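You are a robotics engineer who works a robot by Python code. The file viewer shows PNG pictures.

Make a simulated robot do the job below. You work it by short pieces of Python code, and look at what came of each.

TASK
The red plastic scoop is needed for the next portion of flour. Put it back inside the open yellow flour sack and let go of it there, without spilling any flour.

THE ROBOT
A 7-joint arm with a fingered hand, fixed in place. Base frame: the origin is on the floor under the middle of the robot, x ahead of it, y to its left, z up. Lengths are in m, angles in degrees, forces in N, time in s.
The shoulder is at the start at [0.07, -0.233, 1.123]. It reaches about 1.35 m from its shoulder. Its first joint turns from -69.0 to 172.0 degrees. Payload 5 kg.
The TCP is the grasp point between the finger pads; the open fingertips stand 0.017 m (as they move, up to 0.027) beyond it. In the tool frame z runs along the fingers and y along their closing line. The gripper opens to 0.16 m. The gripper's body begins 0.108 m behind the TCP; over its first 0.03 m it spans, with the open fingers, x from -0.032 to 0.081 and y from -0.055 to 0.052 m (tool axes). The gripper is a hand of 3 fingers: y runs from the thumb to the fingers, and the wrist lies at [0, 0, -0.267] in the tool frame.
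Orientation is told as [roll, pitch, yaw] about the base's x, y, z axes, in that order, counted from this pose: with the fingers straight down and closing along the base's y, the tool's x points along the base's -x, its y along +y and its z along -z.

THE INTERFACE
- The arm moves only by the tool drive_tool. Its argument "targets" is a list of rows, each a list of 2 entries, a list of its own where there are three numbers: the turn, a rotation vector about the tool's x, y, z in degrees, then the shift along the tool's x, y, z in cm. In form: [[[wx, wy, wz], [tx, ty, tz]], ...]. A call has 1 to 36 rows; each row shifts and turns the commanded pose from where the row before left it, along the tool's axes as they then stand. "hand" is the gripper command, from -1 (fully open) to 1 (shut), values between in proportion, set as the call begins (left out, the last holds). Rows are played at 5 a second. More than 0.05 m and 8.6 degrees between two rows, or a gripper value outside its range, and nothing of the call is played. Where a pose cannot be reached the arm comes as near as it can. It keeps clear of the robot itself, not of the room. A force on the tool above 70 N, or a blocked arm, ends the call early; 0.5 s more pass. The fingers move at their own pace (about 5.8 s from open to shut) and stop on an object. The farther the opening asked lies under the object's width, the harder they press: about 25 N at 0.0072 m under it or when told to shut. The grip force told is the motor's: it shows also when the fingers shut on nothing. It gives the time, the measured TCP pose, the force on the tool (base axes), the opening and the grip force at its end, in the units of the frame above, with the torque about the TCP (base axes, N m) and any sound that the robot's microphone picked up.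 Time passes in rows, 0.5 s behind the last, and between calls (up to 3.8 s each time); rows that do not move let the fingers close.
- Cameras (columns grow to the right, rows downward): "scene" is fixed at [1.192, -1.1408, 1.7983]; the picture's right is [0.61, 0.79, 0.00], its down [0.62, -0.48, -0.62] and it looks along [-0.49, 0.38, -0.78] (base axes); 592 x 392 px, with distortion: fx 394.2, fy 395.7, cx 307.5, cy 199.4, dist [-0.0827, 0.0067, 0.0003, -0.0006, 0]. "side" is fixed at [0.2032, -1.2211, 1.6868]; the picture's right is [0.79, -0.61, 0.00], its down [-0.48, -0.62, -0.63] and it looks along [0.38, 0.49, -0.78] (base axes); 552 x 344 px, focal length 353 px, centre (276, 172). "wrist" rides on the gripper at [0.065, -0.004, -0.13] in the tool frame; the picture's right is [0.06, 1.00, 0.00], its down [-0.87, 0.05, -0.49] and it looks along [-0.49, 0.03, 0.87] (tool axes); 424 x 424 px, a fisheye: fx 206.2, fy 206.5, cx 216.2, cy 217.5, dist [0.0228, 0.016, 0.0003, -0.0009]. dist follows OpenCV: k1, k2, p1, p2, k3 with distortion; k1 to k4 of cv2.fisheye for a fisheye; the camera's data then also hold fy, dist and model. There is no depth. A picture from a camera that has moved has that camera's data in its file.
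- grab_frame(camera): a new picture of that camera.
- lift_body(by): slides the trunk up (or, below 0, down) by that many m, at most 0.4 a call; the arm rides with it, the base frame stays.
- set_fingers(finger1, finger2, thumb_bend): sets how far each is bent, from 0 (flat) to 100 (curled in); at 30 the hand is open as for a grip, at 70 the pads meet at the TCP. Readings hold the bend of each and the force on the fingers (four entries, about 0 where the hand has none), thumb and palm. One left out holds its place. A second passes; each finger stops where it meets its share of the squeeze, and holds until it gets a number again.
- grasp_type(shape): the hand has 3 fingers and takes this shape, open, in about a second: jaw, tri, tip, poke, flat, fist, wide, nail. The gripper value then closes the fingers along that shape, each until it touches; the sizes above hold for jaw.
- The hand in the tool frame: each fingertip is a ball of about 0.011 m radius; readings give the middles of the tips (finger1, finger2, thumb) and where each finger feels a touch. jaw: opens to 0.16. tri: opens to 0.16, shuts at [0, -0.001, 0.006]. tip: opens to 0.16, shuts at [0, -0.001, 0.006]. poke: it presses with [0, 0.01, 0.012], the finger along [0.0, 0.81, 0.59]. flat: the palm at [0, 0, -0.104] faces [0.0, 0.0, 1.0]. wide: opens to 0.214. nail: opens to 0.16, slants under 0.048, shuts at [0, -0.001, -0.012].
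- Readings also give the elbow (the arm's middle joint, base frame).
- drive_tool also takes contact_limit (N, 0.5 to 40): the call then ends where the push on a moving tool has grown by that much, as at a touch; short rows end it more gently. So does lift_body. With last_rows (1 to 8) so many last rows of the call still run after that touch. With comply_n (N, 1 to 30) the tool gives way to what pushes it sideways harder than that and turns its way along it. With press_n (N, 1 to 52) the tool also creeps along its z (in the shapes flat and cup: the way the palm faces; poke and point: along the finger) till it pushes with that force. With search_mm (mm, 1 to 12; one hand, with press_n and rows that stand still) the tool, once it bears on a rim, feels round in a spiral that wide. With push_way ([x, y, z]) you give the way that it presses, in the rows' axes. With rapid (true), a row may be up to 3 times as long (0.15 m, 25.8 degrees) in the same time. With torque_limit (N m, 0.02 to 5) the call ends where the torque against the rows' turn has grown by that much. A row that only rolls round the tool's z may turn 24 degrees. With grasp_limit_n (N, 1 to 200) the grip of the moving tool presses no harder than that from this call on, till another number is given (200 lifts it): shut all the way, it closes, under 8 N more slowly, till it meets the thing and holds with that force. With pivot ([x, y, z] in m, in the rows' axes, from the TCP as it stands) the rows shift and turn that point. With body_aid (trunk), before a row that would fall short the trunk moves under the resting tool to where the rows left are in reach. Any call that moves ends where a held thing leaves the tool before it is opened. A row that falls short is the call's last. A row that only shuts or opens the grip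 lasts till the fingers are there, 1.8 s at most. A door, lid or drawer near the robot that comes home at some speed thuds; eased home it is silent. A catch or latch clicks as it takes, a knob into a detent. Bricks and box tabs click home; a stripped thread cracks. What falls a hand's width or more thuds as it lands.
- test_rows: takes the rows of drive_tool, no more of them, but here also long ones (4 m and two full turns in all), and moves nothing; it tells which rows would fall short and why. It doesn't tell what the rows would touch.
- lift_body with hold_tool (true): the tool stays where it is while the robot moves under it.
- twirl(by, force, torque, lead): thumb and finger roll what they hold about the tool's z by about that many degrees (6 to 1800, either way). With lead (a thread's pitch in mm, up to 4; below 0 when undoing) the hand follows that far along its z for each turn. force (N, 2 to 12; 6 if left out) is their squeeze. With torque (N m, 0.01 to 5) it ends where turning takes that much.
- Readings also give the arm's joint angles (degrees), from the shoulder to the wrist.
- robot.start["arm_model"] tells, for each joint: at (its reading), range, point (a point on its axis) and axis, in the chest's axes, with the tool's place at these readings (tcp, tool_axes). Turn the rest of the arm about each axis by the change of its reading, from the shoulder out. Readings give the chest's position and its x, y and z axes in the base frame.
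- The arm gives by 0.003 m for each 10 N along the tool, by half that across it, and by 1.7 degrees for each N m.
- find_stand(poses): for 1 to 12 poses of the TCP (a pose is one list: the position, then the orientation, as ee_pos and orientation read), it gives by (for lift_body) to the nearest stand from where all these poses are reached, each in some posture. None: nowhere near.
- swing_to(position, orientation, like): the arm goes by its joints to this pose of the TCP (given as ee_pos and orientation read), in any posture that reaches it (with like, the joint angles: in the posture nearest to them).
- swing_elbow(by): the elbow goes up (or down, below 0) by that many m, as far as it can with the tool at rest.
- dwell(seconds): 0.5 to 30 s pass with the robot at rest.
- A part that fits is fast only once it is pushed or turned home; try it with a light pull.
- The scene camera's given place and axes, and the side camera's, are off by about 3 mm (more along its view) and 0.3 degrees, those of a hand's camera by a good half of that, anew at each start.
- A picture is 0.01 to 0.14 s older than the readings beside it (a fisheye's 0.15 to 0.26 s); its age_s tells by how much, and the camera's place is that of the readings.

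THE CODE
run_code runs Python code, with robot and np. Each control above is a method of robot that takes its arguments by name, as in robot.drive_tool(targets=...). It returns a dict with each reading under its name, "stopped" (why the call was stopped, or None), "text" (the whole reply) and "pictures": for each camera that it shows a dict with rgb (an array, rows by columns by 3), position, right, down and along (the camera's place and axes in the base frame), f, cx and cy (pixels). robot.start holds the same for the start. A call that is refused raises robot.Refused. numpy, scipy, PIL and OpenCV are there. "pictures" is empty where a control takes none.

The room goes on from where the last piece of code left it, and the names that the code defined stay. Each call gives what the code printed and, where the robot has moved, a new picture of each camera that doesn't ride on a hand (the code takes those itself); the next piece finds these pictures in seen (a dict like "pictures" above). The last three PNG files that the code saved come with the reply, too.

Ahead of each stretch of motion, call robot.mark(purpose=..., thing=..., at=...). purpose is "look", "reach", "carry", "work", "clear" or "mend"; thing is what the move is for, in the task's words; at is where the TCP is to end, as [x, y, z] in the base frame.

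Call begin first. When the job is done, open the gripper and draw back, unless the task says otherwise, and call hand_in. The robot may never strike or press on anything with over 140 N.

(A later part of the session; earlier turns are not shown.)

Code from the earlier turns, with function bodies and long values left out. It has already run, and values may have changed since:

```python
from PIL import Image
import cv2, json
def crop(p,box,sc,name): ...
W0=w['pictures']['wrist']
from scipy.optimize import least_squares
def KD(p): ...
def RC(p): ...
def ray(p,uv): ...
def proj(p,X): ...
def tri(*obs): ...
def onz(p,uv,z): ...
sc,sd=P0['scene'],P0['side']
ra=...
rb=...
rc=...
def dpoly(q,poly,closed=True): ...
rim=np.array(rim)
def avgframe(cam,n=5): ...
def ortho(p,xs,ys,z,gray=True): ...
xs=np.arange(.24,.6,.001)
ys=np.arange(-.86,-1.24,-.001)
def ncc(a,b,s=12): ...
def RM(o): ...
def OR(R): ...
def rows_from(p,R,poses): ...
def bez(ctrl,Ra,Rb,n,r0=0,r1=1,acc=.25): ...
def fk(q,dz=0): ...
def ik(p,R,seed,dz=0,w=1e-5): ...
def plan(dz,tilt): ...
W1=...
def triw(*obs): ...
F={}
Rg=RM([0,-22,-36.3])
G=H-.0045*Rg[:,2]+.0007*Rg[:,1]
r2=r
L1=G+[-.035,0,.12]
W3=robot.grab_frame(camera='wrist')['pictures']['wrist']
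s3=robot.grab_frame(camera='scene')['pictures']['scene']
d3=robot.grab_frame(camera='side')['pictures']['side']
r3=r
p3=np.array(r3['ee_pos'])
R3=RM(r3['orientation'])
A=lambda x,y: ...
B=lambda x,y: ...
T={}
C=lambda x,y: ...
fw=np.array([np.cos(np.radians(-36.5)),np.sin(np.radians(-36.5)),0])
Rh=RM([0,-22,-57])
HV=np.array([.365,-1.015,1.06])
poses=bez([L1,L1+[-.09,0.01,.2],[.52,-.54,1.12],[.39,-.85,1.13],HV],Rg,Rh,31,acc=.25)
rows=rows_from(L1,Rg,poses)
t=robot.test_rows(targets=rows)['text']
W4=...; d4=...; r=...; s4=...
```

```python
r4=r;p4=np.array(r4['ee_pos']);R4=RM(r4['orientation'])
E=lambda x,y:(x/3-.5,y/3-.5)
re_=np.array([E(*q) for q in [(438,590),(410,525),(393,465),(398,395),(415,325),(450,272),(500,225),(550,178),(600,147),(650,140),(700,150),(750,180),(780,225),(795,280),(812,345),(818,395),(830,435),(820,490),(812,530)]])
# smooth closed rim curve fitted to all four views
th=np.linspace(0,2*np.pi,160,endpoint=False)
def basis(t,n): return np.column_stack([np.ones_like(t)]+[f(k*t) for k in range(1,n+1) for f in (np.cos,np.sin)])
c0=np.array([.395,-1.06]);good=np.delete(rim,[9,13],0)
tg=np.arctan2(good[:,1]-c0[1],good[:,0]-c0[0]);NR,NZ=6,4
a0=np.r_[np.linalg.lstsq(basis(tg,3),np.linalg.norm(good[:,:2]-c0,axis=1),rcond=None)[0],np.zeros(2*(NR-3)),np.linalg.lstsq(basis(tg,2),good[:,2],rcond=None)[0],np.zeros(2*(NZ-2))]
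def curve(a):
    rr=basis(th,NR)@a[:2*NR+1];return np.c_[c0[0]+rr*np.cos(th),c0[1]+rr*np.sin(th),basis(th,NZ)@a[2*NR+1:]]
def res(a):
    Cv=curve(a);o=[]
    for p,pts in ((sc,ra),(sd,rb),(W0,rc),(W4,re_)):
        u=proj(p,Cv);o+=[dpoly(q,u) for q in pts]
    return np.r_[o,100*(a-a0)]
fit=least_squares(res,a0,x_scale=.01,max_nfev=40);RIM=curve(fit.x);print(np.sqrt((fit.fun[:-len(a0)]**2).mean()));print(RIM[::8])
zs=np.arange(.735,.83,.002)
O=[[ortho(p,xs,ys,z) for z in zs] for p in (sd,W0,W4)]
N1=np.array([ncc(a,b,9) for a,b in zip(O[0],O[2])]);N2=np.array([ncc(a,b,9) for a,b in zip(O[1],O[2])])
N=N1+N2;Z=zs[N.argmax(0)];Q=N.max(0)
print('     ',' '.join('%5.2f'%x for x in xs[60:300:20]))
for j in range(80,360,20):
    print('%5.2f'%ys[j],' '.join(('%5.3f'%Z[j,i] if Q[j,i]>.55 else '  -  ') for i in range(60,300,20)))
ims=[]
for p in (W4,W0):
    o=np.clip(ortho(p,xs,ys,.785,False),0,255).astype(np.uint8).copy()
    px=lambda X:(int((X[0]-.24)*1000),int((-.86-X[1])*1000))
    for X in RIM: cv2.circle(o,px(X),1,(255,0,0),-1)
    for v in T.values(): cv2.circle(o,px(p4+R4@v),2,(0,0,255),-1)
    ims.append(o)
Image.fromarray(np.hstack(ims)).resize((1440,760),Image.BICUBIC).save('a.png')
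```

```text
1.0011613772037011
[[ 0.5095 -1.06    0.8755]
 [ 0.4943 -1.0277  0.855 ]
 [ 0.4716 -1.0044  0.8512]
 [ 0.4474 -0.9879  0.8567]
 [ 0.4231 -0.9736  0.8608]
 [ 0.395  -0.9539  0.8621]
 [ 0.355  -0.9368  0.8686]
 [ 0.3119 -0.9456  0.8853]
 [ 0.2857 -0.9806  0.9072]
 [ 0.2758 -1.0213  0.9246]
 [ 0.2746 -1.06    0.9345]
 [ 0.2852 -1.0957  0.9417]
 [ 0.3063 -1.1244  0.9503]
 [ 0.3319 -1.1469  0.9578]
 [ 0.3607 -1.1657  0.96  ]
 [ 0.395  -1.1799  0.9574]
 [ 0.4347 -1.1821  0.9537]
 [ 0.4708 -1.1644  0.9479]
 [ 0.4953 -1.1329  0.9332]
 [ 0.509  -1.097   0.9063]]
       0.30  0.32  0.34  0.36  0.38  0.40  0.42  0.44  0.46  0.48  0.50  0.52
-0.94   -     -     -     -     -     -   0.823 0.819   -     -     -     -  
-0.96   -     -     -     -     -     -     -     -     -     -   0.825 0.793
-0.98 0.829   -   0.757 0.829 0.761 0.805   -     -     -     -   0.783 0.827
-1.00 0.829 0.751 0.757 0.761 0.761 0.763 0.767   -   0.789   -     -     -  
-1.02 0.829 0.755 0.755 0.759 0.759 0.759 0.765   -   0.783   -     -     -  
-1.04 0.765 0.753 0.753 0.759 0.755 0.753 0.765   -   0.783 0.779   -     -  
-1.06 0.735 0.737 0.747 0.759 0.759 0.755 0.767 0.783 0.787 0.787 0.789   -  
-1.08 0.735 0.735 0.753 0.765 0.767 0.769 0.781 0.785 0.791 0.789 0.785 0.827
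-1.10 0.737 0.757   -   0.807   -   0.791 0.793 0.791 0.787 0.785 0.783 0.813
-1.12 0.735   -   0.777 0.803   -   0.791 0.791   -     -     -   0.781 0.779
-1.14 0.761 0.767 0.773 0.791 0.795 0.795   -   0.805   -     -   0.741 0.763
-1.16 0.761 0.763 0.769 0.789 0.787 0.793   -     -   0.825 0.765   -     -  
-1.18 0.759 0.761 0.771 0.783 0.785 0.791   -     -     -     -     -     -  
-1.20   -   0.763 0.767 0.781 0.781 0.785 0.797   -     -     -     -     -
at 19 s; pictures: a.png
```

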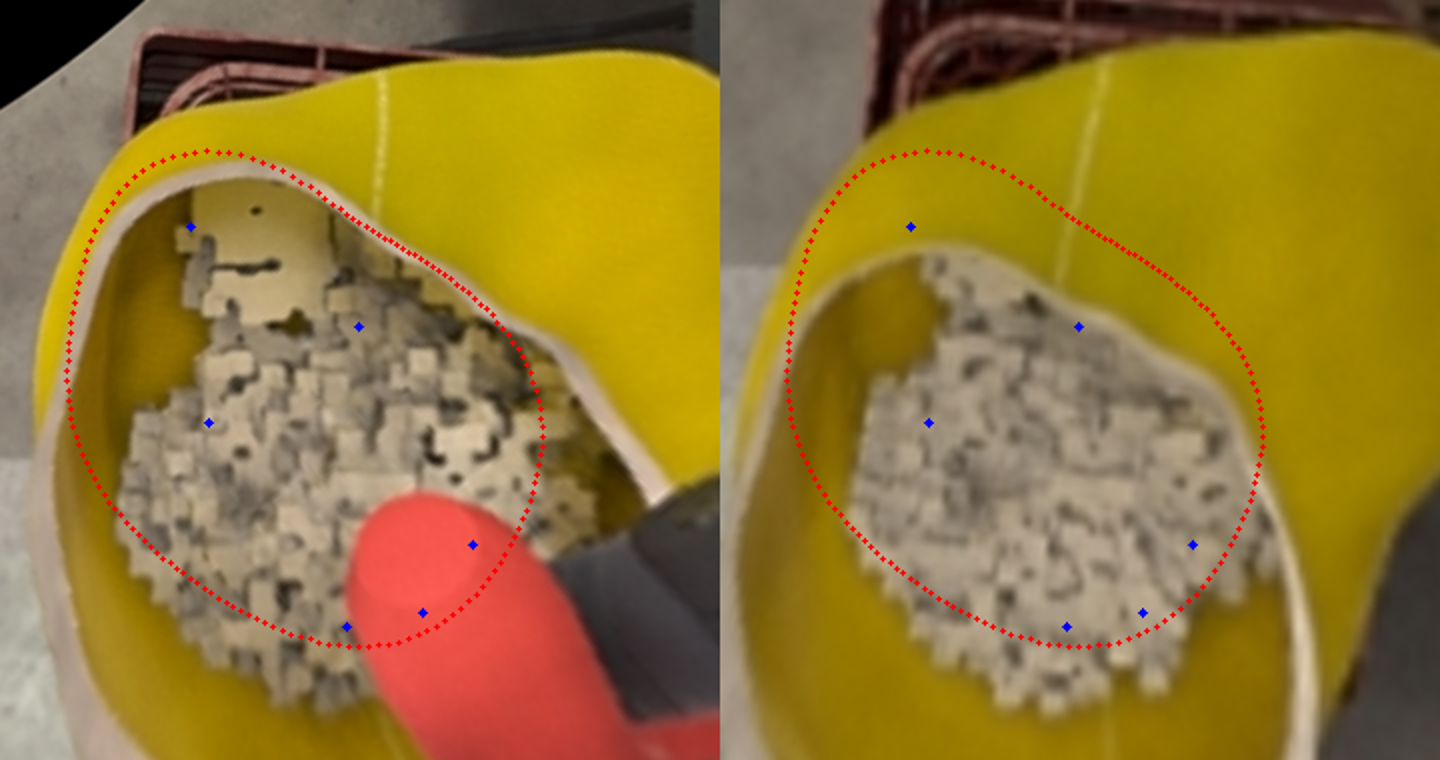

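```python
A=lambda x,y:(95+x/5-.5,155+y/5-.5)
for q in [(98,270),(102,360),(120,440),(150,520),(200,590)]:
    o,d=ray(sc,A(*q));print('far wall',o+d*(.42-o[0])/d[0])
A4=lambda x,y:(60+x/5-.5,80+y/5-.5);B4=lambda x,y:(195+x/5-.5,194+y/5-.5)
for n,a,b in [('tbR',(355,403),(465,583)),('tbL',(497,447),(550,331)),('tip',(298,688),(850,630)),('knuckle f2',(535,335),(468,305)),('knuckle th',(372,275),(292,497))]:
    X,e=triw((s4,A4(*a)),(d4,B4(*b)));print(n,X,e,R4.T@(X-p4))
def seg(a,b,r,n=6): return [np.r_[np.array(a)+(np.array(b)-np.array(a))*t,r] for t in np.linspace(0,1,n)]
def handm(op):
    k,dj,tp=((.068,.051,.033) if op else (.061,.038,.019));o=[]
    for x,s in ((.015,1),(-.015,1),(0,-1)):
        o+=seg([x*1.2,s*.04,-.11],[x*1.1,s*k,-.054],.015)+seg([x*1.1,s*k,-.054],[x,s*dj,-.014],.0135)+seg([x,s*dj,-.014],[x,s*tp,.006],.012)
    o+=seg([.068,-.004,-.135],[.03,0,-.17],.02)+seg([0,-.02,-.13],[0,.02,-.13],.036)
    return np.array(o)
dn=R3.T@np.array([0,0,-1.])
bR=T['tbR']+.049*dn;bL=T['tbL']+.049*dn
SC=np.array(seg(T['hend']*.8,[-.03,-.002,.025],.013)+seg(T['tbR'],T['tipR'],.004)+seg(T['tbL'],T['tipL'],.004)+seg(bR,T['tipR'],.002,10)+seg(bL,T['tipL'],.002,10)+seg(T['tipR'],T['tip'],.002)+seg(T['tipL'],T['tip'],.002))
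cen=RIM[:,:2].mean(0);inw=cen-RIM[:,:2];inw/=np.linalg.norm(inw,axis=1)[:,None];inw=np.c_[inw,np.zeros(len(inw))]
WALL=np.vstack([RIM]+[RIM+.006*inw-[0,0,h] for h in (.008,.016,.024)]+[RIM-[0,0,h] for h in np.arange(.035,.09,.01)]+[RIM-.01*inw-[0,0,h] for h in np.arange(.095,.2,.01)])
from scipy.spatial import cKDTree
KT=cKDTree(WALL)
def clr(p,R,M):
    d=KT.query(M[:,:3]@R.T+p)[0]-M[:,3];i=d.argmin();return d[i],M[i,:3]
HO,HC=handm(1),handm(0)
out=[]
for yaw in (-45,-50,-55,-60):
  for x in np.arange(.345,.385,.005):
    for y in np.arange(-1.045,-1.0,.005):
        R=RM([0,-25,yaw]);p=np.array([x,y,.833]);a,b=clr(p,R,HO)[0],clr(p,R,SC)[0];out.append((min(a,b),a,b,yaw,x,y))
out.sort(reverse=True);print(np.array(out[:14]))
```

```text
far wall [ 0.42   -1.1653  1.0117]
far wall [ 0.42   -1.1875  0.9509]
far wall [ 0.42   -1.2028  0.8868]
far wall [ 0.42   -1.2143  0.8115]
far wall [ 0.42   -1.2145  0.7266]
tbR [ 0.3387 -1.0755  1.0583] [-1.8  1.6 -1.1 -1.1] [-0.0338 -0.0528  0.0156]
tbL [ 0.4211 -1.0256  1.0644] [-0.7  0.7 -0.5 -0.5] [-0.0387  0.0435  0.0111]
tip [ 0.4514 -1.1662  1.0084] [-0.4  0.3 -0.3 -0.2] [-0.1422 -0.0074  0.1135]
knuckle f2 [ 0.3951 -0.998   1.0893] [-5.5  5.7 -3.8 -4.1] [-0.0135  0.0365 -0.026 ]
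knuckle th [ 0.3016 -1.0308  1.1019] [-0.1  0.1 -0.1 -0.1] [ 0.0033 -0.0597 -0.0464]
[[  0.0024   0.0033   0.0024 -45.       0.375   -1.045 ]
 [  0.0018   0.0025   0.0018 -45.       0.36    -1.035 ]
 [  0.0018   0.0019   0.0018 -50.       0.375   -1.045 ]
 [  0.0011   0.0017   0.0011 -50.       0.36    -1.035 ]
 [  0.001    0.001    0.002  -45.       0.365   -1.035 ]
 [  0.0006   0.0006   0.0012 -45.       0.38    -1.045 ]
 [  0.0004   0.0009   0.0004 -55.       0.36    -1.04  ]
 [  0.0004   0.0019   0.0004 -60.       0.365   -1.04  ]
 [  0.0003   0.0031   0.0003 -45.       0.36    -1.04  ]
 [  0.0003   0.0003   0.0007 -60.       0.36    -1.045 ]
 [  0.0003   0.0041   0.0003 -45.       0.365   -1.04  ]
 [  0.0003   0.0015   0.0003 -50.       0.36    -1.045 ]
 [  0.0003   0.0008   0.0003 -60.       0.375   -1.045 ]
 [  0.0001   0.0052   0.0001 -55.       0.365   -1.045 ]]
at 19 s; pictures: none, as the robot has not moved
```

```python
WALL=np.vstack([RIM]+[RIM+.004*inw-[0,0,h] for h in (.008,.016)]+[RIM-min(.025,.25*(h-.025))*inw-[0,0,h] for h in np.arange(.025,.2,.008)])
KT=cKDTree(WALL)
for tilt,z in ((18,.853),(22,.842),(25,.834)):
  out=[]
  for yaw in (-45,-50,-55,-60,-65,-70):
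    for x in np.arange(.345,.39,.004):
      for y in np.arange(-1.05,-1.0,.004):
        R=RM([0,-tilt,yaw]);p=np.array([x,y,z]);(a,wa),(b,wb)=clr(p,R,HO),clr(p,R,SC);out.append((min(a,b),a,b,yaw,x,y,*wa,*wb))
  out.sort(reverse=True);print(tilt)
  for o in out[:6]:print(' '.join('%.3f'%v for v in o))
```

```text
18
0.013 0.014 0.013 -45.000 0.369 -1.038 0.016 0.058 -0.030 -0.144 -0.008 0.110
0.013 0.013 0.014 -50.000 0.369 -1.038 0.016 0.058 -0.030 -0.144 -0.008 0.110
0.013 0.013 0.019 -45.000 0.365 -1.034 0.000 -0.062 -0.065 -0.144 -0.008 0.110
0.013 0.013 0.013 -55.000 0.369 -1.038 0.016 0.058 -0.030 -0.133 -0.043 0.099
0.012 0.012 0.016 -45.000 0.365 -1.038 0.000 -0.062 -0.065 -0.144 -0.008 0.110
0.011 0.014 0.011 -50.000 0.369 -1.042 0.000 -0.062 -0.065 -0.144 -0.008 0.110
22
0.010 0.010 0.010 -50.000 0.365 -1.042 0.000 -0.057 -0.076 -0.144 -0.008 0.110
0.010 0.011 0.010 -45.000 0.365 -1.042 0.000 -0.057 -0.076 -0.144 -0.008 0.110
0.009 0.009 0.013 -45.000 0.365 -1.038 0.016 0.061 -0.038 -0.144 -0.008 0.110
0.008 0.008 0.013 -50.000 0.365 -1.038 0.016 0.061 -0.038 -0.144 -0.008 0.110
0.008 0.008 0.018 -45.000 0.361 -1.034 0.000 -0.057 -0.076 -0.144 -0.008 0.110
0.008 0.008 0.015 -45.000 0.361 -1.038 0.000 -0.057 -0.076 -0.144 -0.008 0.110
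25
0.006 0.006 0.007 -45.000 0.365 -1.042 0.017 0.068 -0.054 -0.144 -0.008 0.110
0.006 0.006 0.010 -45.000 0.361 -1.042 0.000 -0.051 -0.088 -0.144 -0.008 0.110
0.006 0.006 0.007 -45.000 0.361 -1.046 0.000 -0.051 -0.088 -0.144 -0.008 0.110
0.005 0.005 0.006 -50.000 0.361 -1.046 0.000 -0.051 -0.088 -0.133 -0.043 0.099
0.005 0.005 0.010 -50.000 0.361 -1.042 0.000 -0.051 -0.088 -0.144 -0.008 0.110
0.005 0.007 0.005 -45.000 0.365 -1.046 0.068 -0.004 -0.135 -0.144 -0.008 0.110
at 19 s; pictures: none, as the robot has not moved
```

```python
Rd=RM([0,-21,-52]);D1=np.array([.3665,-1.038,.864])
for c1,c2 in [([.335,-.977,1.01],[.36,-1.03,.92]),([.335,-.975,1.03],[.355,-1.02,.92]),([.335,-.975,1.02],[.35,-1.01,.92]),([.33,-.97,1.02],[.356,-1.02,.93])]:
    poses=bez([HV,c1,c2,D1],Rh,Rd,16)
    print(np.array([[p[2],clr(p,R,HC)[0],clr(p,R,SC)[0]] for p,R in poses]).T.round(3))
print(robot.test_rows(targets=rows_from(HV,Rh,poses+[(D1-[0,0,.04],Rd)]))['text'])
```

```text
[[1.058 1.052 1.042 1.027 1.011 0.994 0.978 0.962 0.947 0.931 0.916 0.9
  0.886 0.875 0.867 0.864]
 [0.131 0.125 0.116 0.103 0.089 0.076 0.063 0.051 0.042 0.034 0.026 0.017
  0.012 0.012 0.012 0.013]
 [0.057 0.052 0.044 0.032 0.023 0.016 0.014 0.016 0.016 0.016 0.016 0.015
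  0.015 0.015 0.014 0.013]]
[[1.058 1.053 1.044 1.029 1.012 0.996 0.979 0.963 0.947 0.931 0.916 0.9
  0.885 0.874 0.867 0.864]
 [0.132 0.127 0.117 0.104 0.089 0.076 0.064 0.051 0.041 0.033 0.025 0.016
  0.011 0.011 0.012 0.013]
 [0.058 0.054 0.046 0.035 0.025 0.018 0.016 0.019 0.019 0.019 0.019 0.018
  0.017 0.016 0.014 0.013]]
[[1.058 1.052 1.043 1.028 1.012 0.995 0.978 0.962 0.946 0.93  0.914 0.899
  0.884 0.874 0.867 0.864]
 [0.131 0.126 0.117 0.103 0.089 0.075 0.062 0.049 0.039 0.031 0.023 0.014
  0.01  0.011 0.012 0.013]
 [0.057 0.053 0.045 0.035 0.026 0.021 0.02  0.023 0.024 0.024 0.023 0.022
  0.02  0.018 0.015 0.013]]
[[1.058 1.053 1.044 1.029 1.013 0.996 0.979 0.963 0.947 0.932 0.916 0.901
  0.886 0.874 0.867 0.864]
 [0.131 0.126 0.117 0.104 0.089 0.076 0.063 0.051 0.041 0.033 0.026 0.017
  0.012 0.011 0.012 0.013]
 [0.057 0.053 0.046 0.036 0.027 0.02  0.018 0.02  0.02  0.02  0.019 0.018
  0.017 0.016 0.014 0.013]]
every row is in reach
fingertips at the last pose, as now bent (base frame): [[0.37, -1.019, 0.813], [0.388, -1.041, 0.824], [0.35, -1.051, 0.82]]
at 19 s; pictures: scene, side
```

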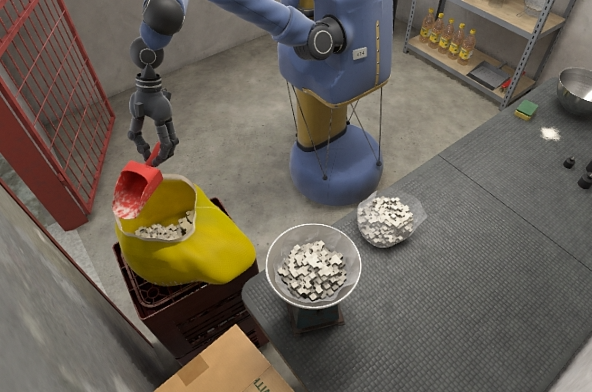

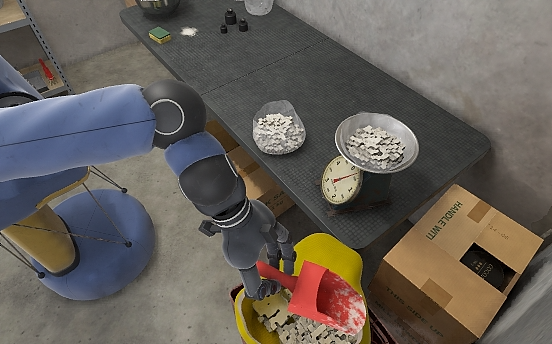

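```python
D1=np.array([.3665,-1.038,.860])
poses=bez([p4,[.335,-.977,1.025],[.356,-1.022,.92],D1],R4,Rd,16)+[(D1-[0,0,.004*k],Rd) for k in range(1,6)]
robot.mark(purpose='carry',thing='red plastic scoop',at=poses[-1][0].tolist())
r=robot.drive_tool(targets=rows_from(p4,R4,poses),contact_limit=2.);print(r['text'])
def look():
    w=robot.grab_frame(camera='wrist')['pictures']['wrist'];crop(w,(0,0,424,424),2,'c.png')
    s=robot.grab_frame(camera='scene')['pictures']['scene'];d=robot.grab_frame(camera='side')['pictures']['side']
    crop(s,(95,120,275,300),5,'a.png');crop(d,(195,194,415,344),5,'b.png');return w,s,d
W5,s5,d5=look()
```

```text
time: 29.4
ee_pos: [0.3668, -1.0376, 0.842]
orientation: [0.0, -21.0, -52.0]
wrist_force: [0.6, 0.7, 0.4]
wrist_torque: [-0.02, 0.02, -0.02]
grip_width: 0.0146
gripper_force: 24.9
shape: jaw
bend: [68.0, 67.0, 65.0]
finger forces: [12.4, 11.6, 0.0, 0.0, 23.8, 0.0]
fingertips: [[0.0153, 0.0152, 0.0061], [-0.015, 0.016, 0.0059], [0.0002, -0.0205, 0.0042]]
touch: [[0.0131, 0.0077, 0.0027], [-0.0134, 0.009, 0.0089], [0.0005, -0.0112, 0.0035]]
joint angles: [36.1, 124.2, -50.6, 93.5, -61.2, 13.3, 40.3]
elbow: [-0.0836, -0.7157, 1.2327]
joints allow a turn about the tool's z of: [140.0, -240.0]
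trunk travel left (down, up): [-0.373, 0.567]
chest position: [0.0003, -0.0067, 0.9841]
chest axes: [[1.0, 0.0, -0.0007], [0.0, 1.0, 0.007], [0.0007, -0.007, 1.0]]
at 31 s; pictures: scene, side, c.png, a.png, b.png
```

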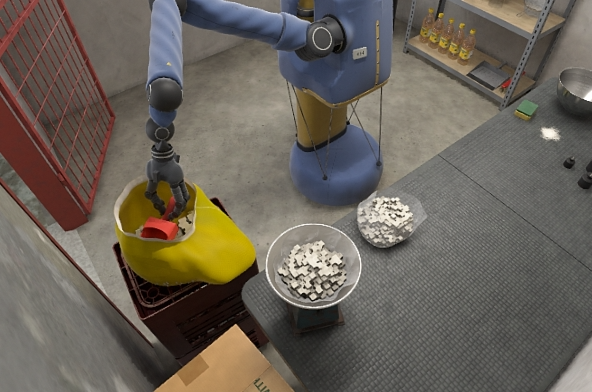

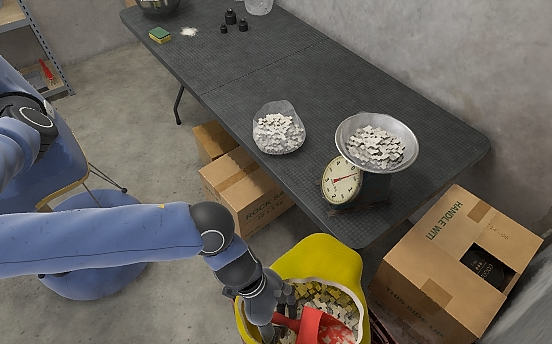

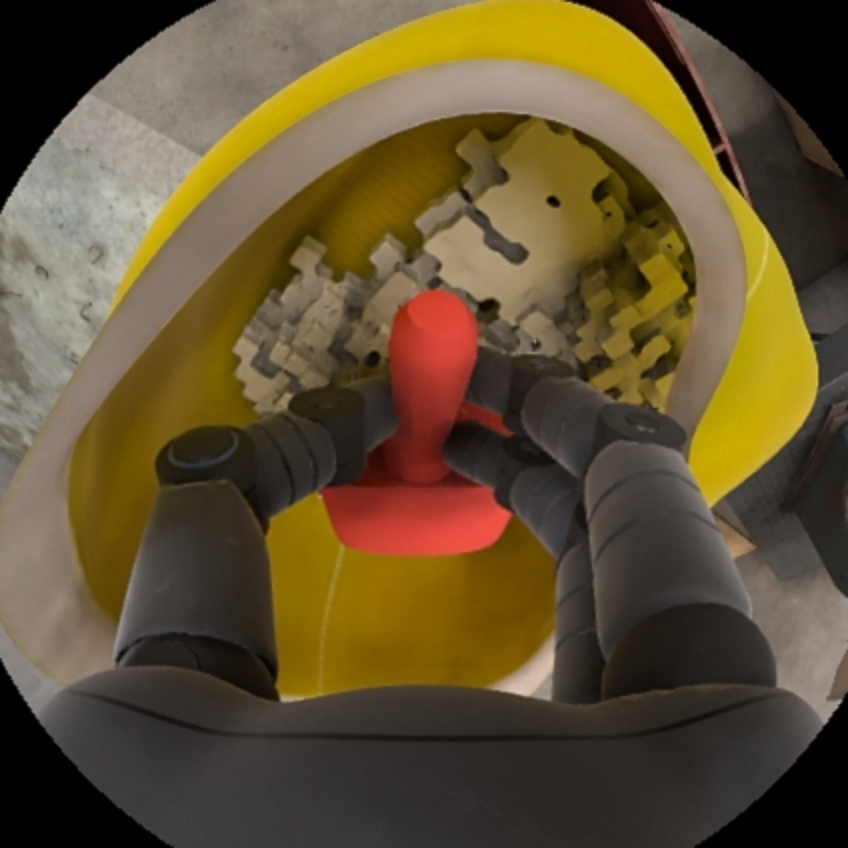

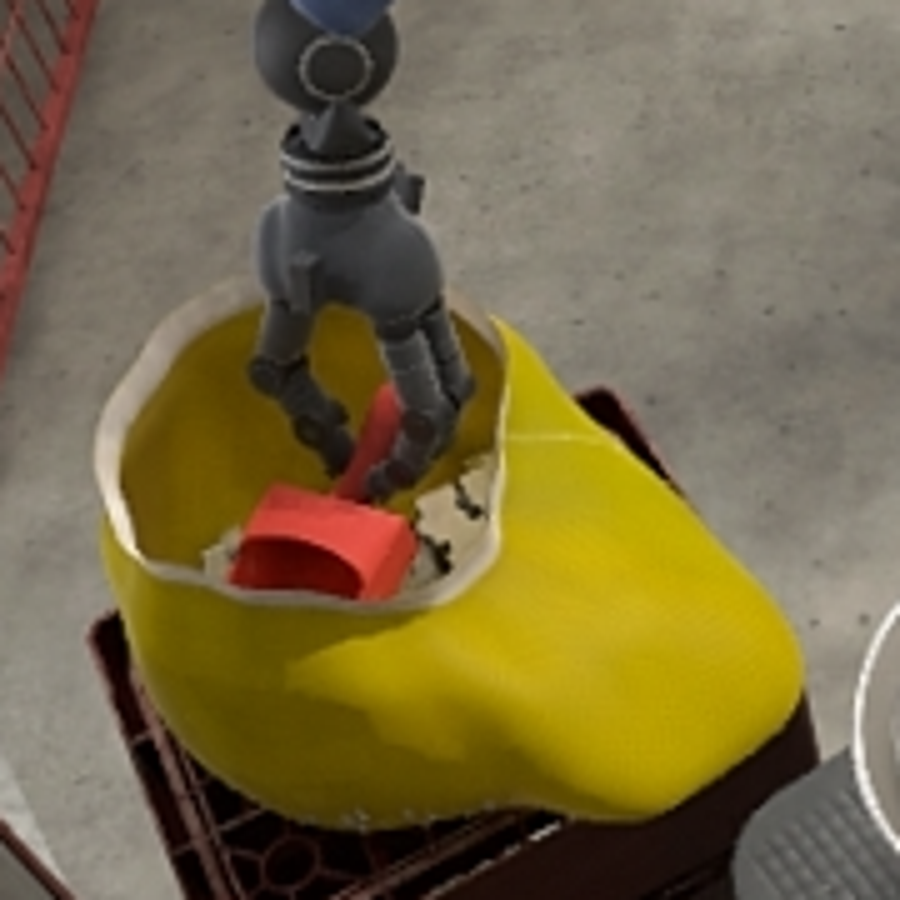

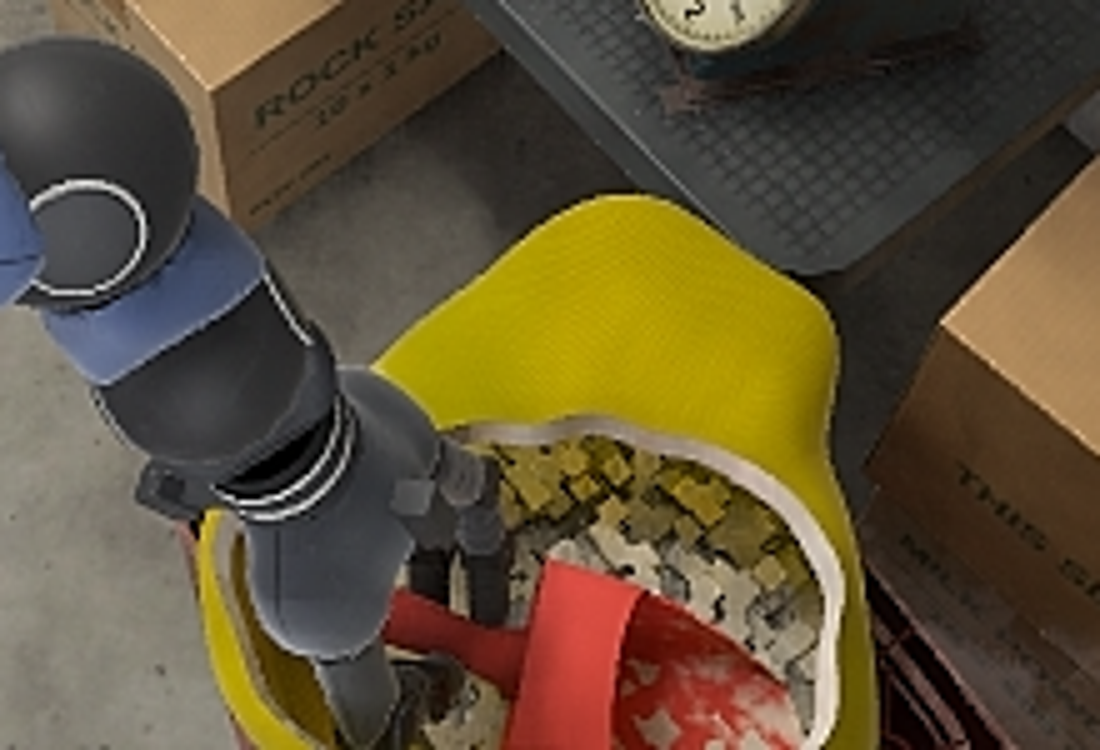

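```python
r5=r;print(r['stopped']);p5=np.array(r5['ee_pos']);R5=RM(r5['orientation'])
for tilt in (21,17):
 for z in (.842,.834,.826,.818,.81):
  out=[]
  for x in np.arange(.355,.38,.002):
      for y in np.arange(-1.052,-1.03,.002):
        R=RM([0,-tilt,-52]);p=np.array([x,y,z]);(a,wa),(b,wb)=clr(p,R,HO),clr(p,R,SC);out.append((min(a,b),a,clr(p,R,HC)[0],b,x,y,*wa))
  print(tilt,z,' '.join('%.3f'%v for v in max(out)))
im=cv2.resize(W5['rgb'],None,fx=3,fy=3,interpolation=cv2.INTER_CUBIC)
for u in proj(W5,RIM): cv2.circle(im,tuple(((u+.5)*3).astype(int)),2,(255,0,0),-1)
for s in HC[:54]:
    X=p5+R5@s[:3];u=proj(W5,X)[0];cv2.circle(im,tuple(((u+.5)*3).astype(int)),int(3*206*s[3]/np.linalg.norm(X-W5['position'])),(0,255,0),1)
Image.fromarray(im).save('a.png')
```

```text
None
21 0.842 0.010 0.011 0.014 0.010 0.365 -1.042 0.000 -0.057 -0.076
21 0.834 0.008 0.009 0.013 0.008 0.363 -1.044 0.017 0.068 -0.054
21 0.826 0.007 0.008 0.008 0.007 0.359 -1.046 0.017 0.068 -0.054
21 0.818 0.003 0.003 0.004 0.010 0.357 -1.042 0.017 0.068 -0.054
21 0.81 -0.001 -0.001 -0.001 0.012 0.357 -1.040 0.068 -0.004 -0.135
17 0.842 0.013 0.013 0.017 0.013 0.365 -1.042 0.016 0.061 -0.038
17 0.834 0.011 0.011 0.014 0.013 0.361 -1.042 0.016 0.065 -0.046
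17 0.826 0.009 0.009 0.011 0.011 0.357 -1.044 0.000 -0.051 -0.088
17 0.818 0.006 0.006 0.006 0.013 0.355 -1.042 0.017 0.068 -0.054
17 0.81 0.001 0.001 0.002 0.006 0.371 -1.052 0.017 0.068 -0.054
at 31 s; pictures: a.png
```

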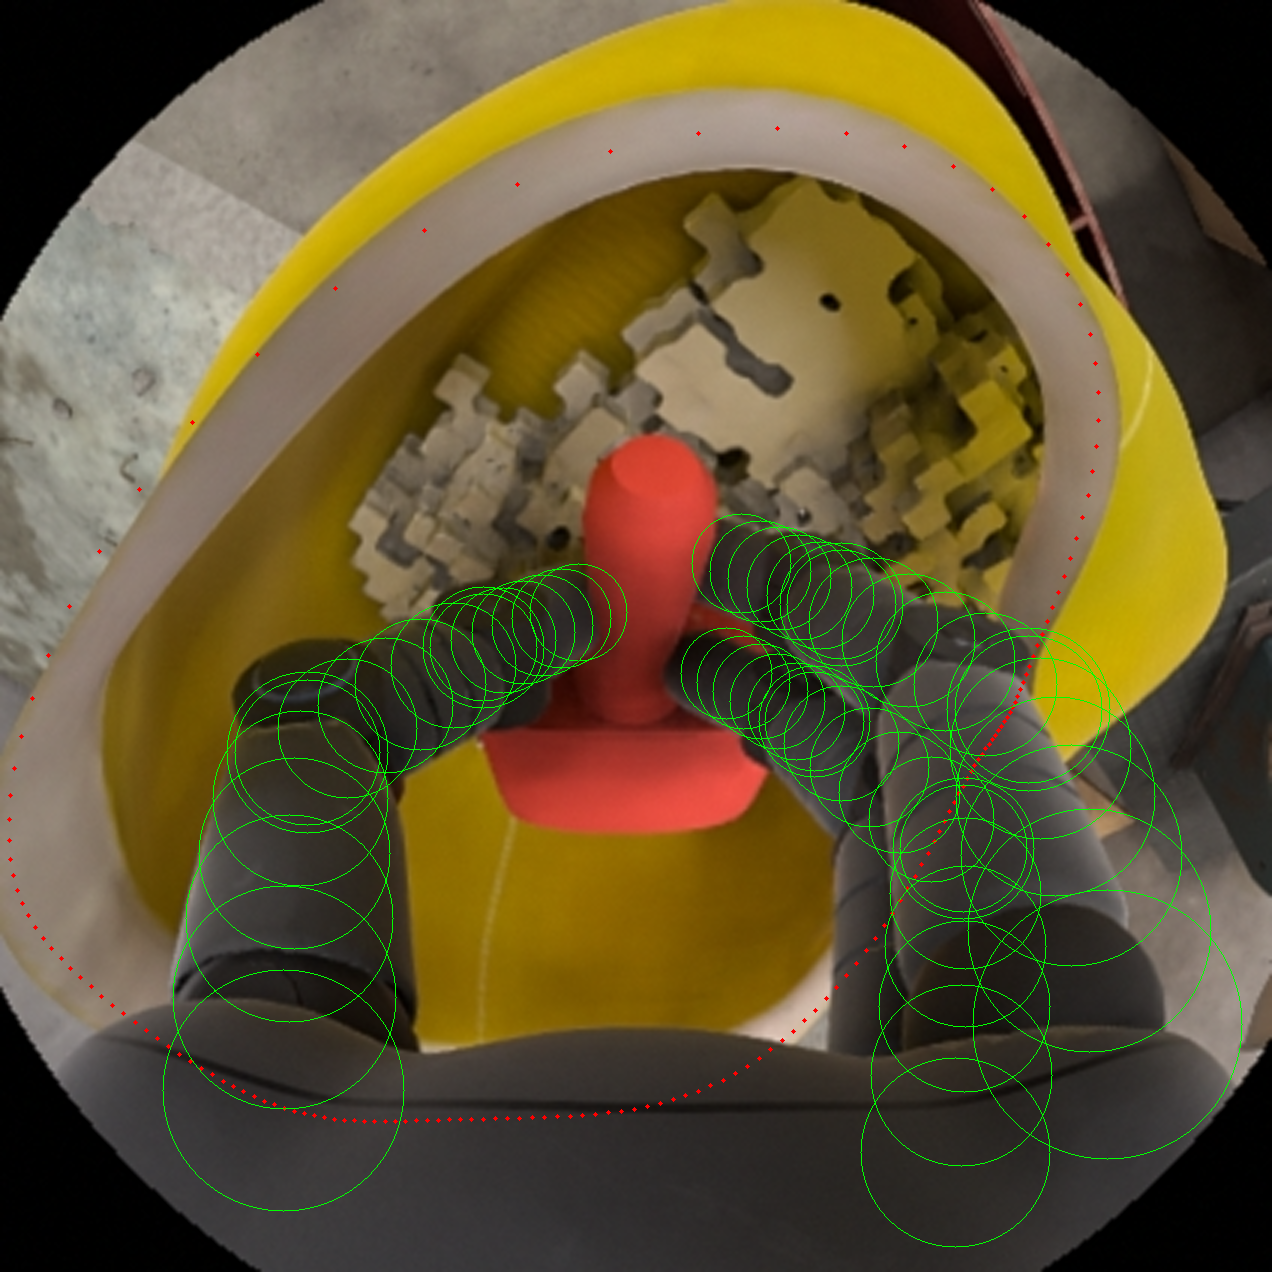

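```python
D2=np.array([.365,-1.041,.822]);Rd2=RM([0,-19.5,-52])
poses=bez([p5,D2],R5,Rd2,10,acc=.01)
robot.mark(purpose='carry',thing='red plastic scoop',at=D2.tolist())
r=robot.drive_tool(targets=rows_from(p5,R5,poses),contact_limit=1.5);print(r['stopped'],r['text'])
W6,s6,d6=look()
```

```text
stopped in row 7: the force on the tool changed by as much as was asked; the commanded pose now lies on the row's line, as far along as the tool got time: 33.7
ee_pos: [0.3659, -1.0394, 0.8299]
orientation: [0.1, -20.2, -52.1]
wrist_force: [0.2, 0.7, 0.6]
wrist_torque: [-0.12, -0.09, 0.02]
grip_width: 0.0148
gripper_force: 25.4
shape: jaw
bend: [68.0, 67.0, 65.0]
finger forces: [12.4, 14.7, 0.1, 0.0, 24.6, 0.0]
fingertips: [[0.0153, 0.0152, 0.0061], [-0.015, 0.016, 0.0059], [0.0002, -0.0205, 0.0042]]
touch: [[0.0133, 0.0081, 0.0026], [-0.0133, 0.0085, 0.0092], [0.0005, -0.0114, 0.0035]]
joint angles: [36.2, 123.7, -51.4, 93.2, -60.9, 13.5, 40.0]
elbow: [-0.0806, -0.7166, 1.2285]
joints allow a turn about the tool's z of: [140.0, -250.0]
trunk travel left (down, up): [-0.374, 0.566]
chest position: [0.0003, -0.0065, 0.9841]
chest axes: [[1.0, 0.0, -0.0007], [0.0, 1.0, 0.0068], [0.0007, -0.0068, 1.0]]
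stopped in row 7: the force on the tool changed by as much as was asked; the commanded pose now lies on the row's line, as far along as the tool got
at 36 s; pictures: scene, side, c.png, a.png, b.png
```

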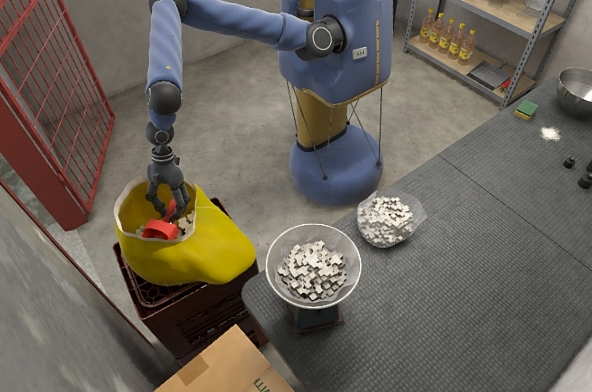

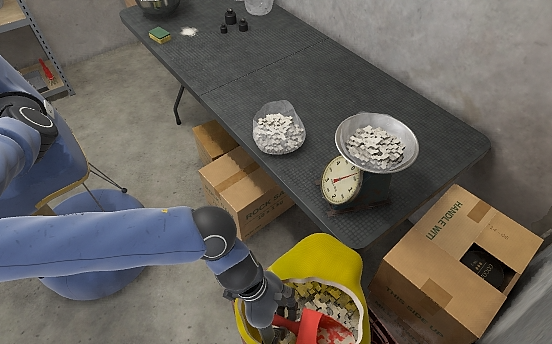

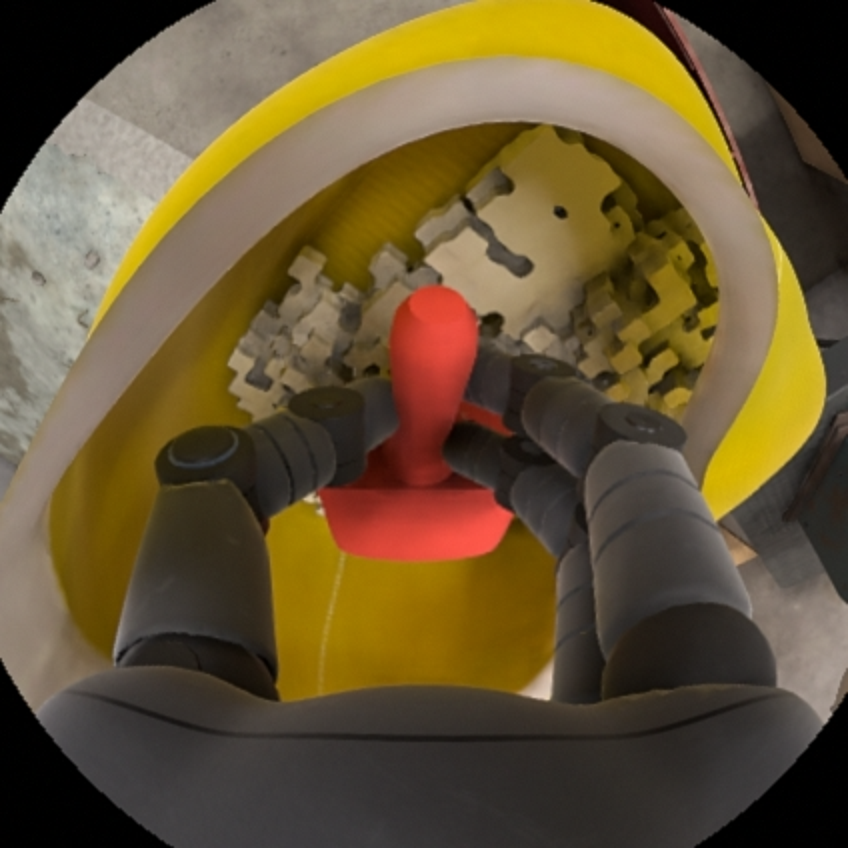

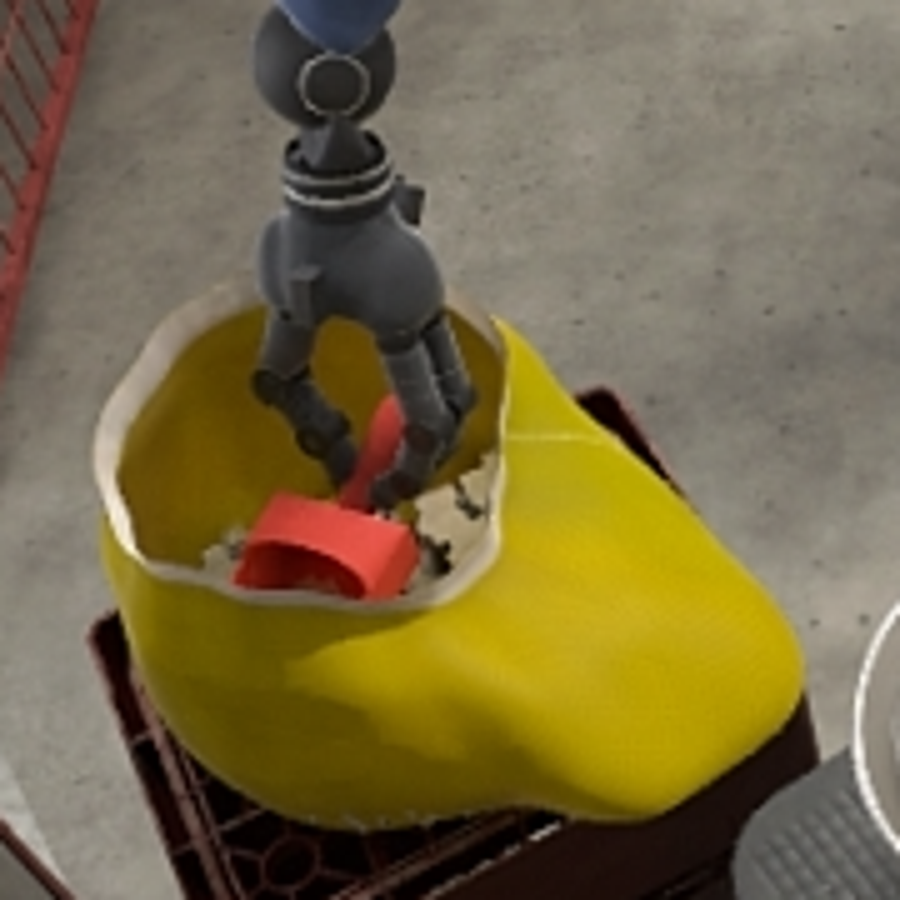

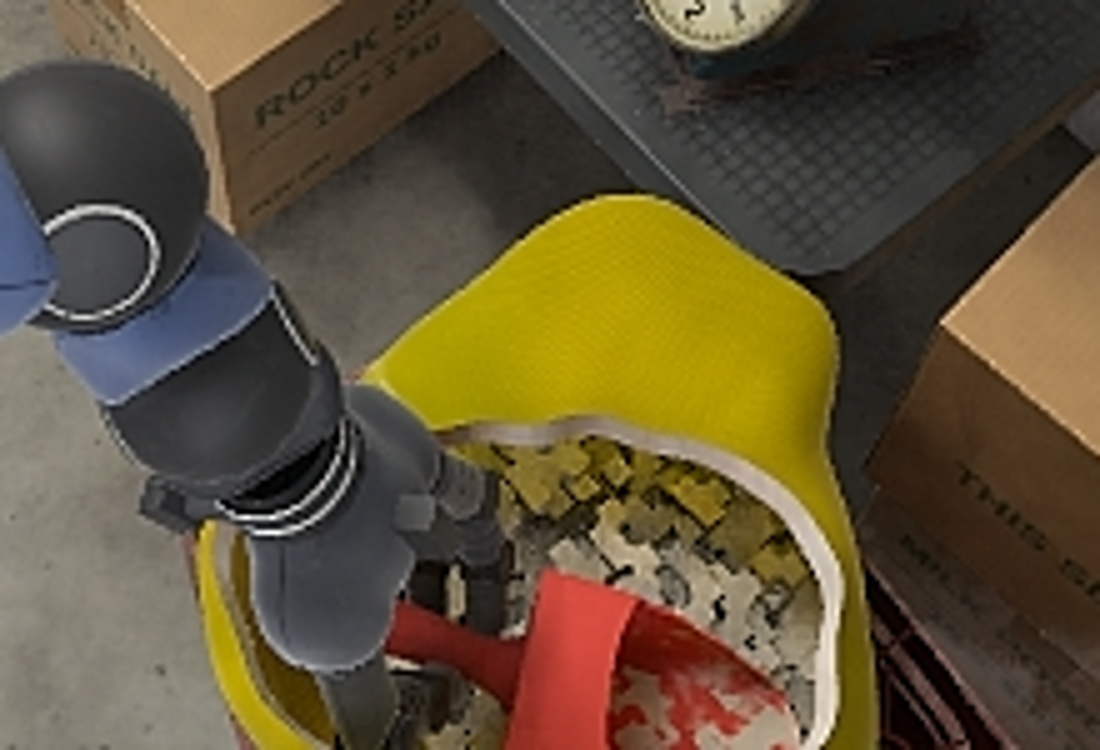

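```python
UP=np.array([.355,-1.0,1.10])
robot.mark(purpose='clear',thing='red plastic scoop',at=UP.tolist())
r=robot.drive_tool(targets=[[[0,0,0],[0,0,0]]],hand=.5);print(r['stopped'],r['text'])
W7,s7,d7=look()
```

```text
None time: 37.2
ee_pos: [0.3658, -1.0394, 0.8298]
orientation: [0.2, -20.0, -52.1]
wrist_force: [-0.7, 0.3, -0.2]
mean force: [-0.02, 0.21, 0.48]
wrist_torque: [0.03, 0.01, -0.06]
grip_width: 0.0419
gripper_force: 0.1
shape: jaw
bend: [60.0, 60.0, 59.0]
finger forces: [0.0, 0.2, 0.0, 0.0, 0.0, 0.1]
fingertips: [[0.0156, 0.0305, 0.0061], [-0.0155, 0.0301, 0.0061], [-0.0005, -0.0316, 0.0039]]
joint angles: [36.0, 123.6, -51.2, 93.0, -61.1, 13.7, 40.0]
elbow: [-0.0808, -0.718, 1.2278]
joints allow a turn about the tool's z of: [140.0, -250.0]
trunk travel left (down, up): [-0.374, 0.566]
chest position: [0.0003, -0.0066, 0.9841]
chest axes: [[1.0, 0.0, -0.0007], [0.0, 1.0, 0.0069], [0.0007, -0.0069, 1.0]]
at 39 s; pictures: scene, side, c.png, a.png, b.png
```

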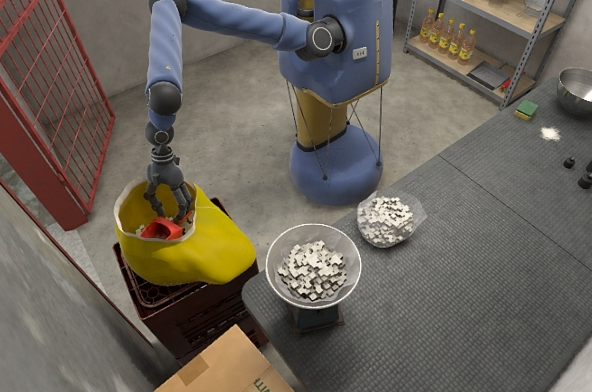

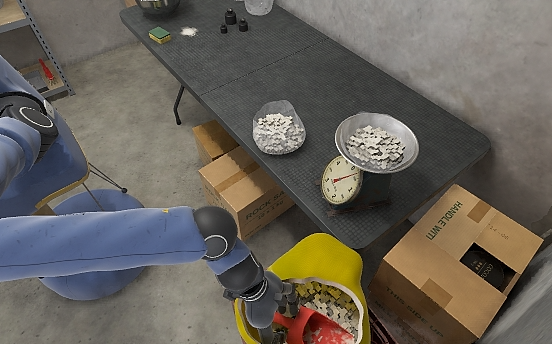

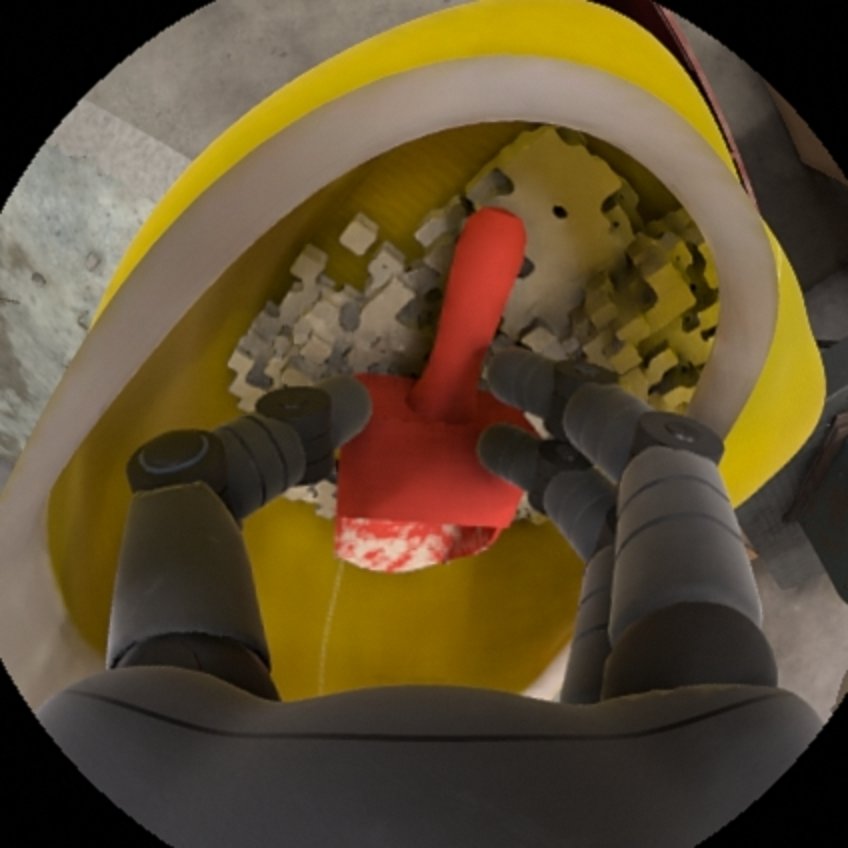

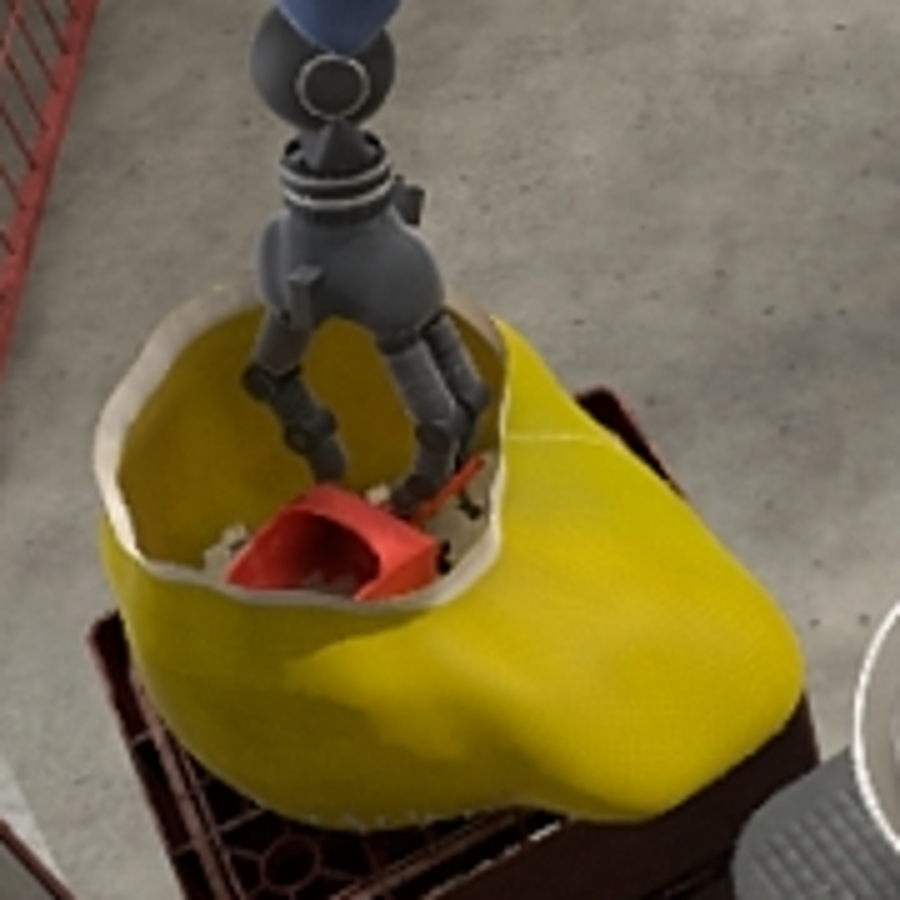

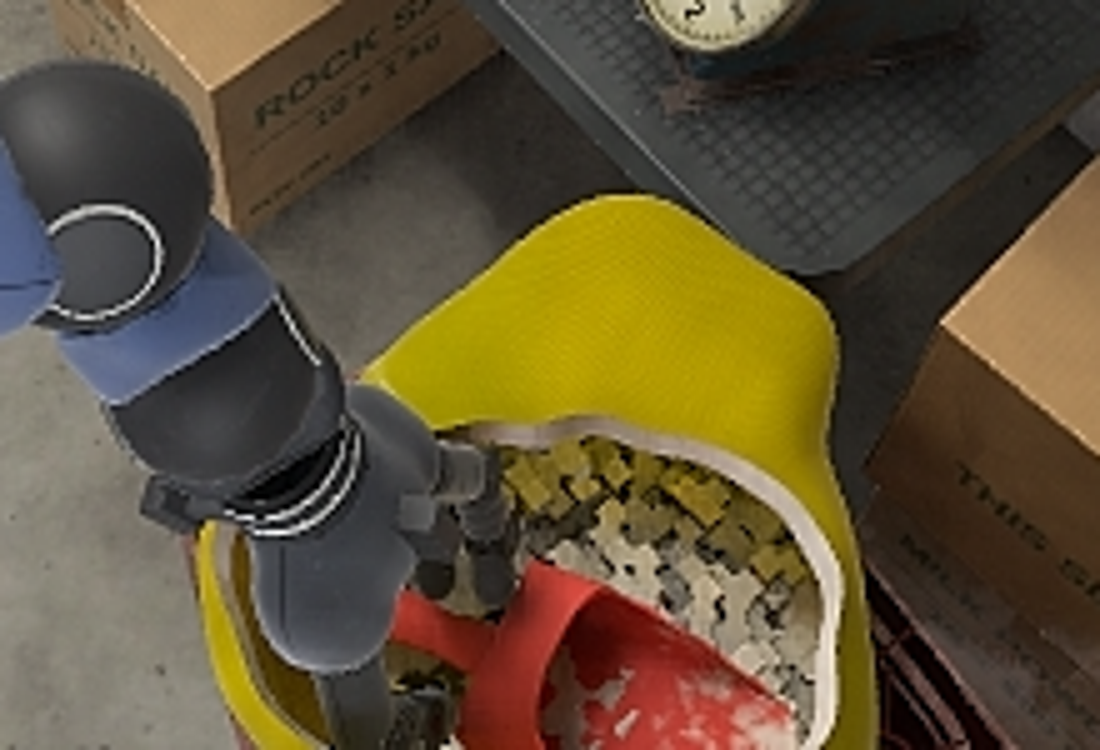

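```python
p7=np.array(r['ee_pos']);R7=RM(r['orientation'])
UP=np.array([.375,-.97,1.13])
poses=bez([p7,p7+[.004,0,.12],p7+[.008,.01,.23],UP],R7,R7,16)
print(np.array([[p[2],clr(p,R,HO)[0]] for p,R in poses]).T.round(3))
rows=rows_from(p7,R7,poses)
t=robot.test_rows(targets=rows)['text'];print(t)
if t.startswith('every'):
    robot.mark(purpose='clear',thing='red plastic scoop',at=UP.tolist())
    r=robot.drive_tool(targets=rows[:8]);print(r['stopped'],r['ee_pos'],r['wrist_force'])
    if r['stopped'] is None:
        r=robot.drive_tool(targets=rows[8:],hand=-1);print(r['stopped'],r['text'])
W8,s8,d8=look()
```

```text
[[0.835 0.846 0.864 0.887 0.912 0.937 0.962 0.986 1.011 1.035 1.059 1.081
  1.102 1.117 1.126 1.13 ]
 [0.006 0.011 0.008 0.01  0.023 0.037 0.05  0.068 0.089 0.109 0.13  0.152
  0.173 0.188 0.198 0.202]]
every row is in reach
fingertips at the last pose, as now bent (base frame): [[0.391, -0.94, 1.119], [0.409, -0.962, 1.13], [0.351, -0.989, 1.125]]
None [0.3707, -1.0296, 0.9858] [0.7, -0.2, -0.7]
None time: 47.9
ee_pos: [0.3738, -0.9683, 1.1298]
orientation: [0.2, -20.0, -52.1]
wrist_force: [0.6, 0.6, -0.2]
wrist_torque: [0.0, -0.01, 0.04]
grip_width: 0.159
gripper_force: 0.1
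shape: jaw
bend: [30.0, 30.0, 31.0]
finger forces: [0.1, 0.0, 0.0, 0.0, 0.0, 0.0]
fingertips: [[0.0151, 0.0903, 0.0072], [-0.0148, 0.0912, 0.0077], [-0.0001, -0.0917, 0.0049]]
joint angles: [21.1, 140.3, -30.0, 84.9, -73.0, 35.5, 36.7]
elbow: [-0.0505, -0.6067, 1.385]
joints allow a turn about the tool's z of: [140.0, -210.0]
trunk travel left (down, up): [-0.374, 0.566]
chest position: [0.001, -0.0047, 0.9827]
chest axes: [[1.0, 0.0, -0.0008], [0.0, 1.0, 0.0061], [0.0008, -0.0061, 1.0]]
at 48 s; pictures: scene, side, c.png, a.png, b.png
```

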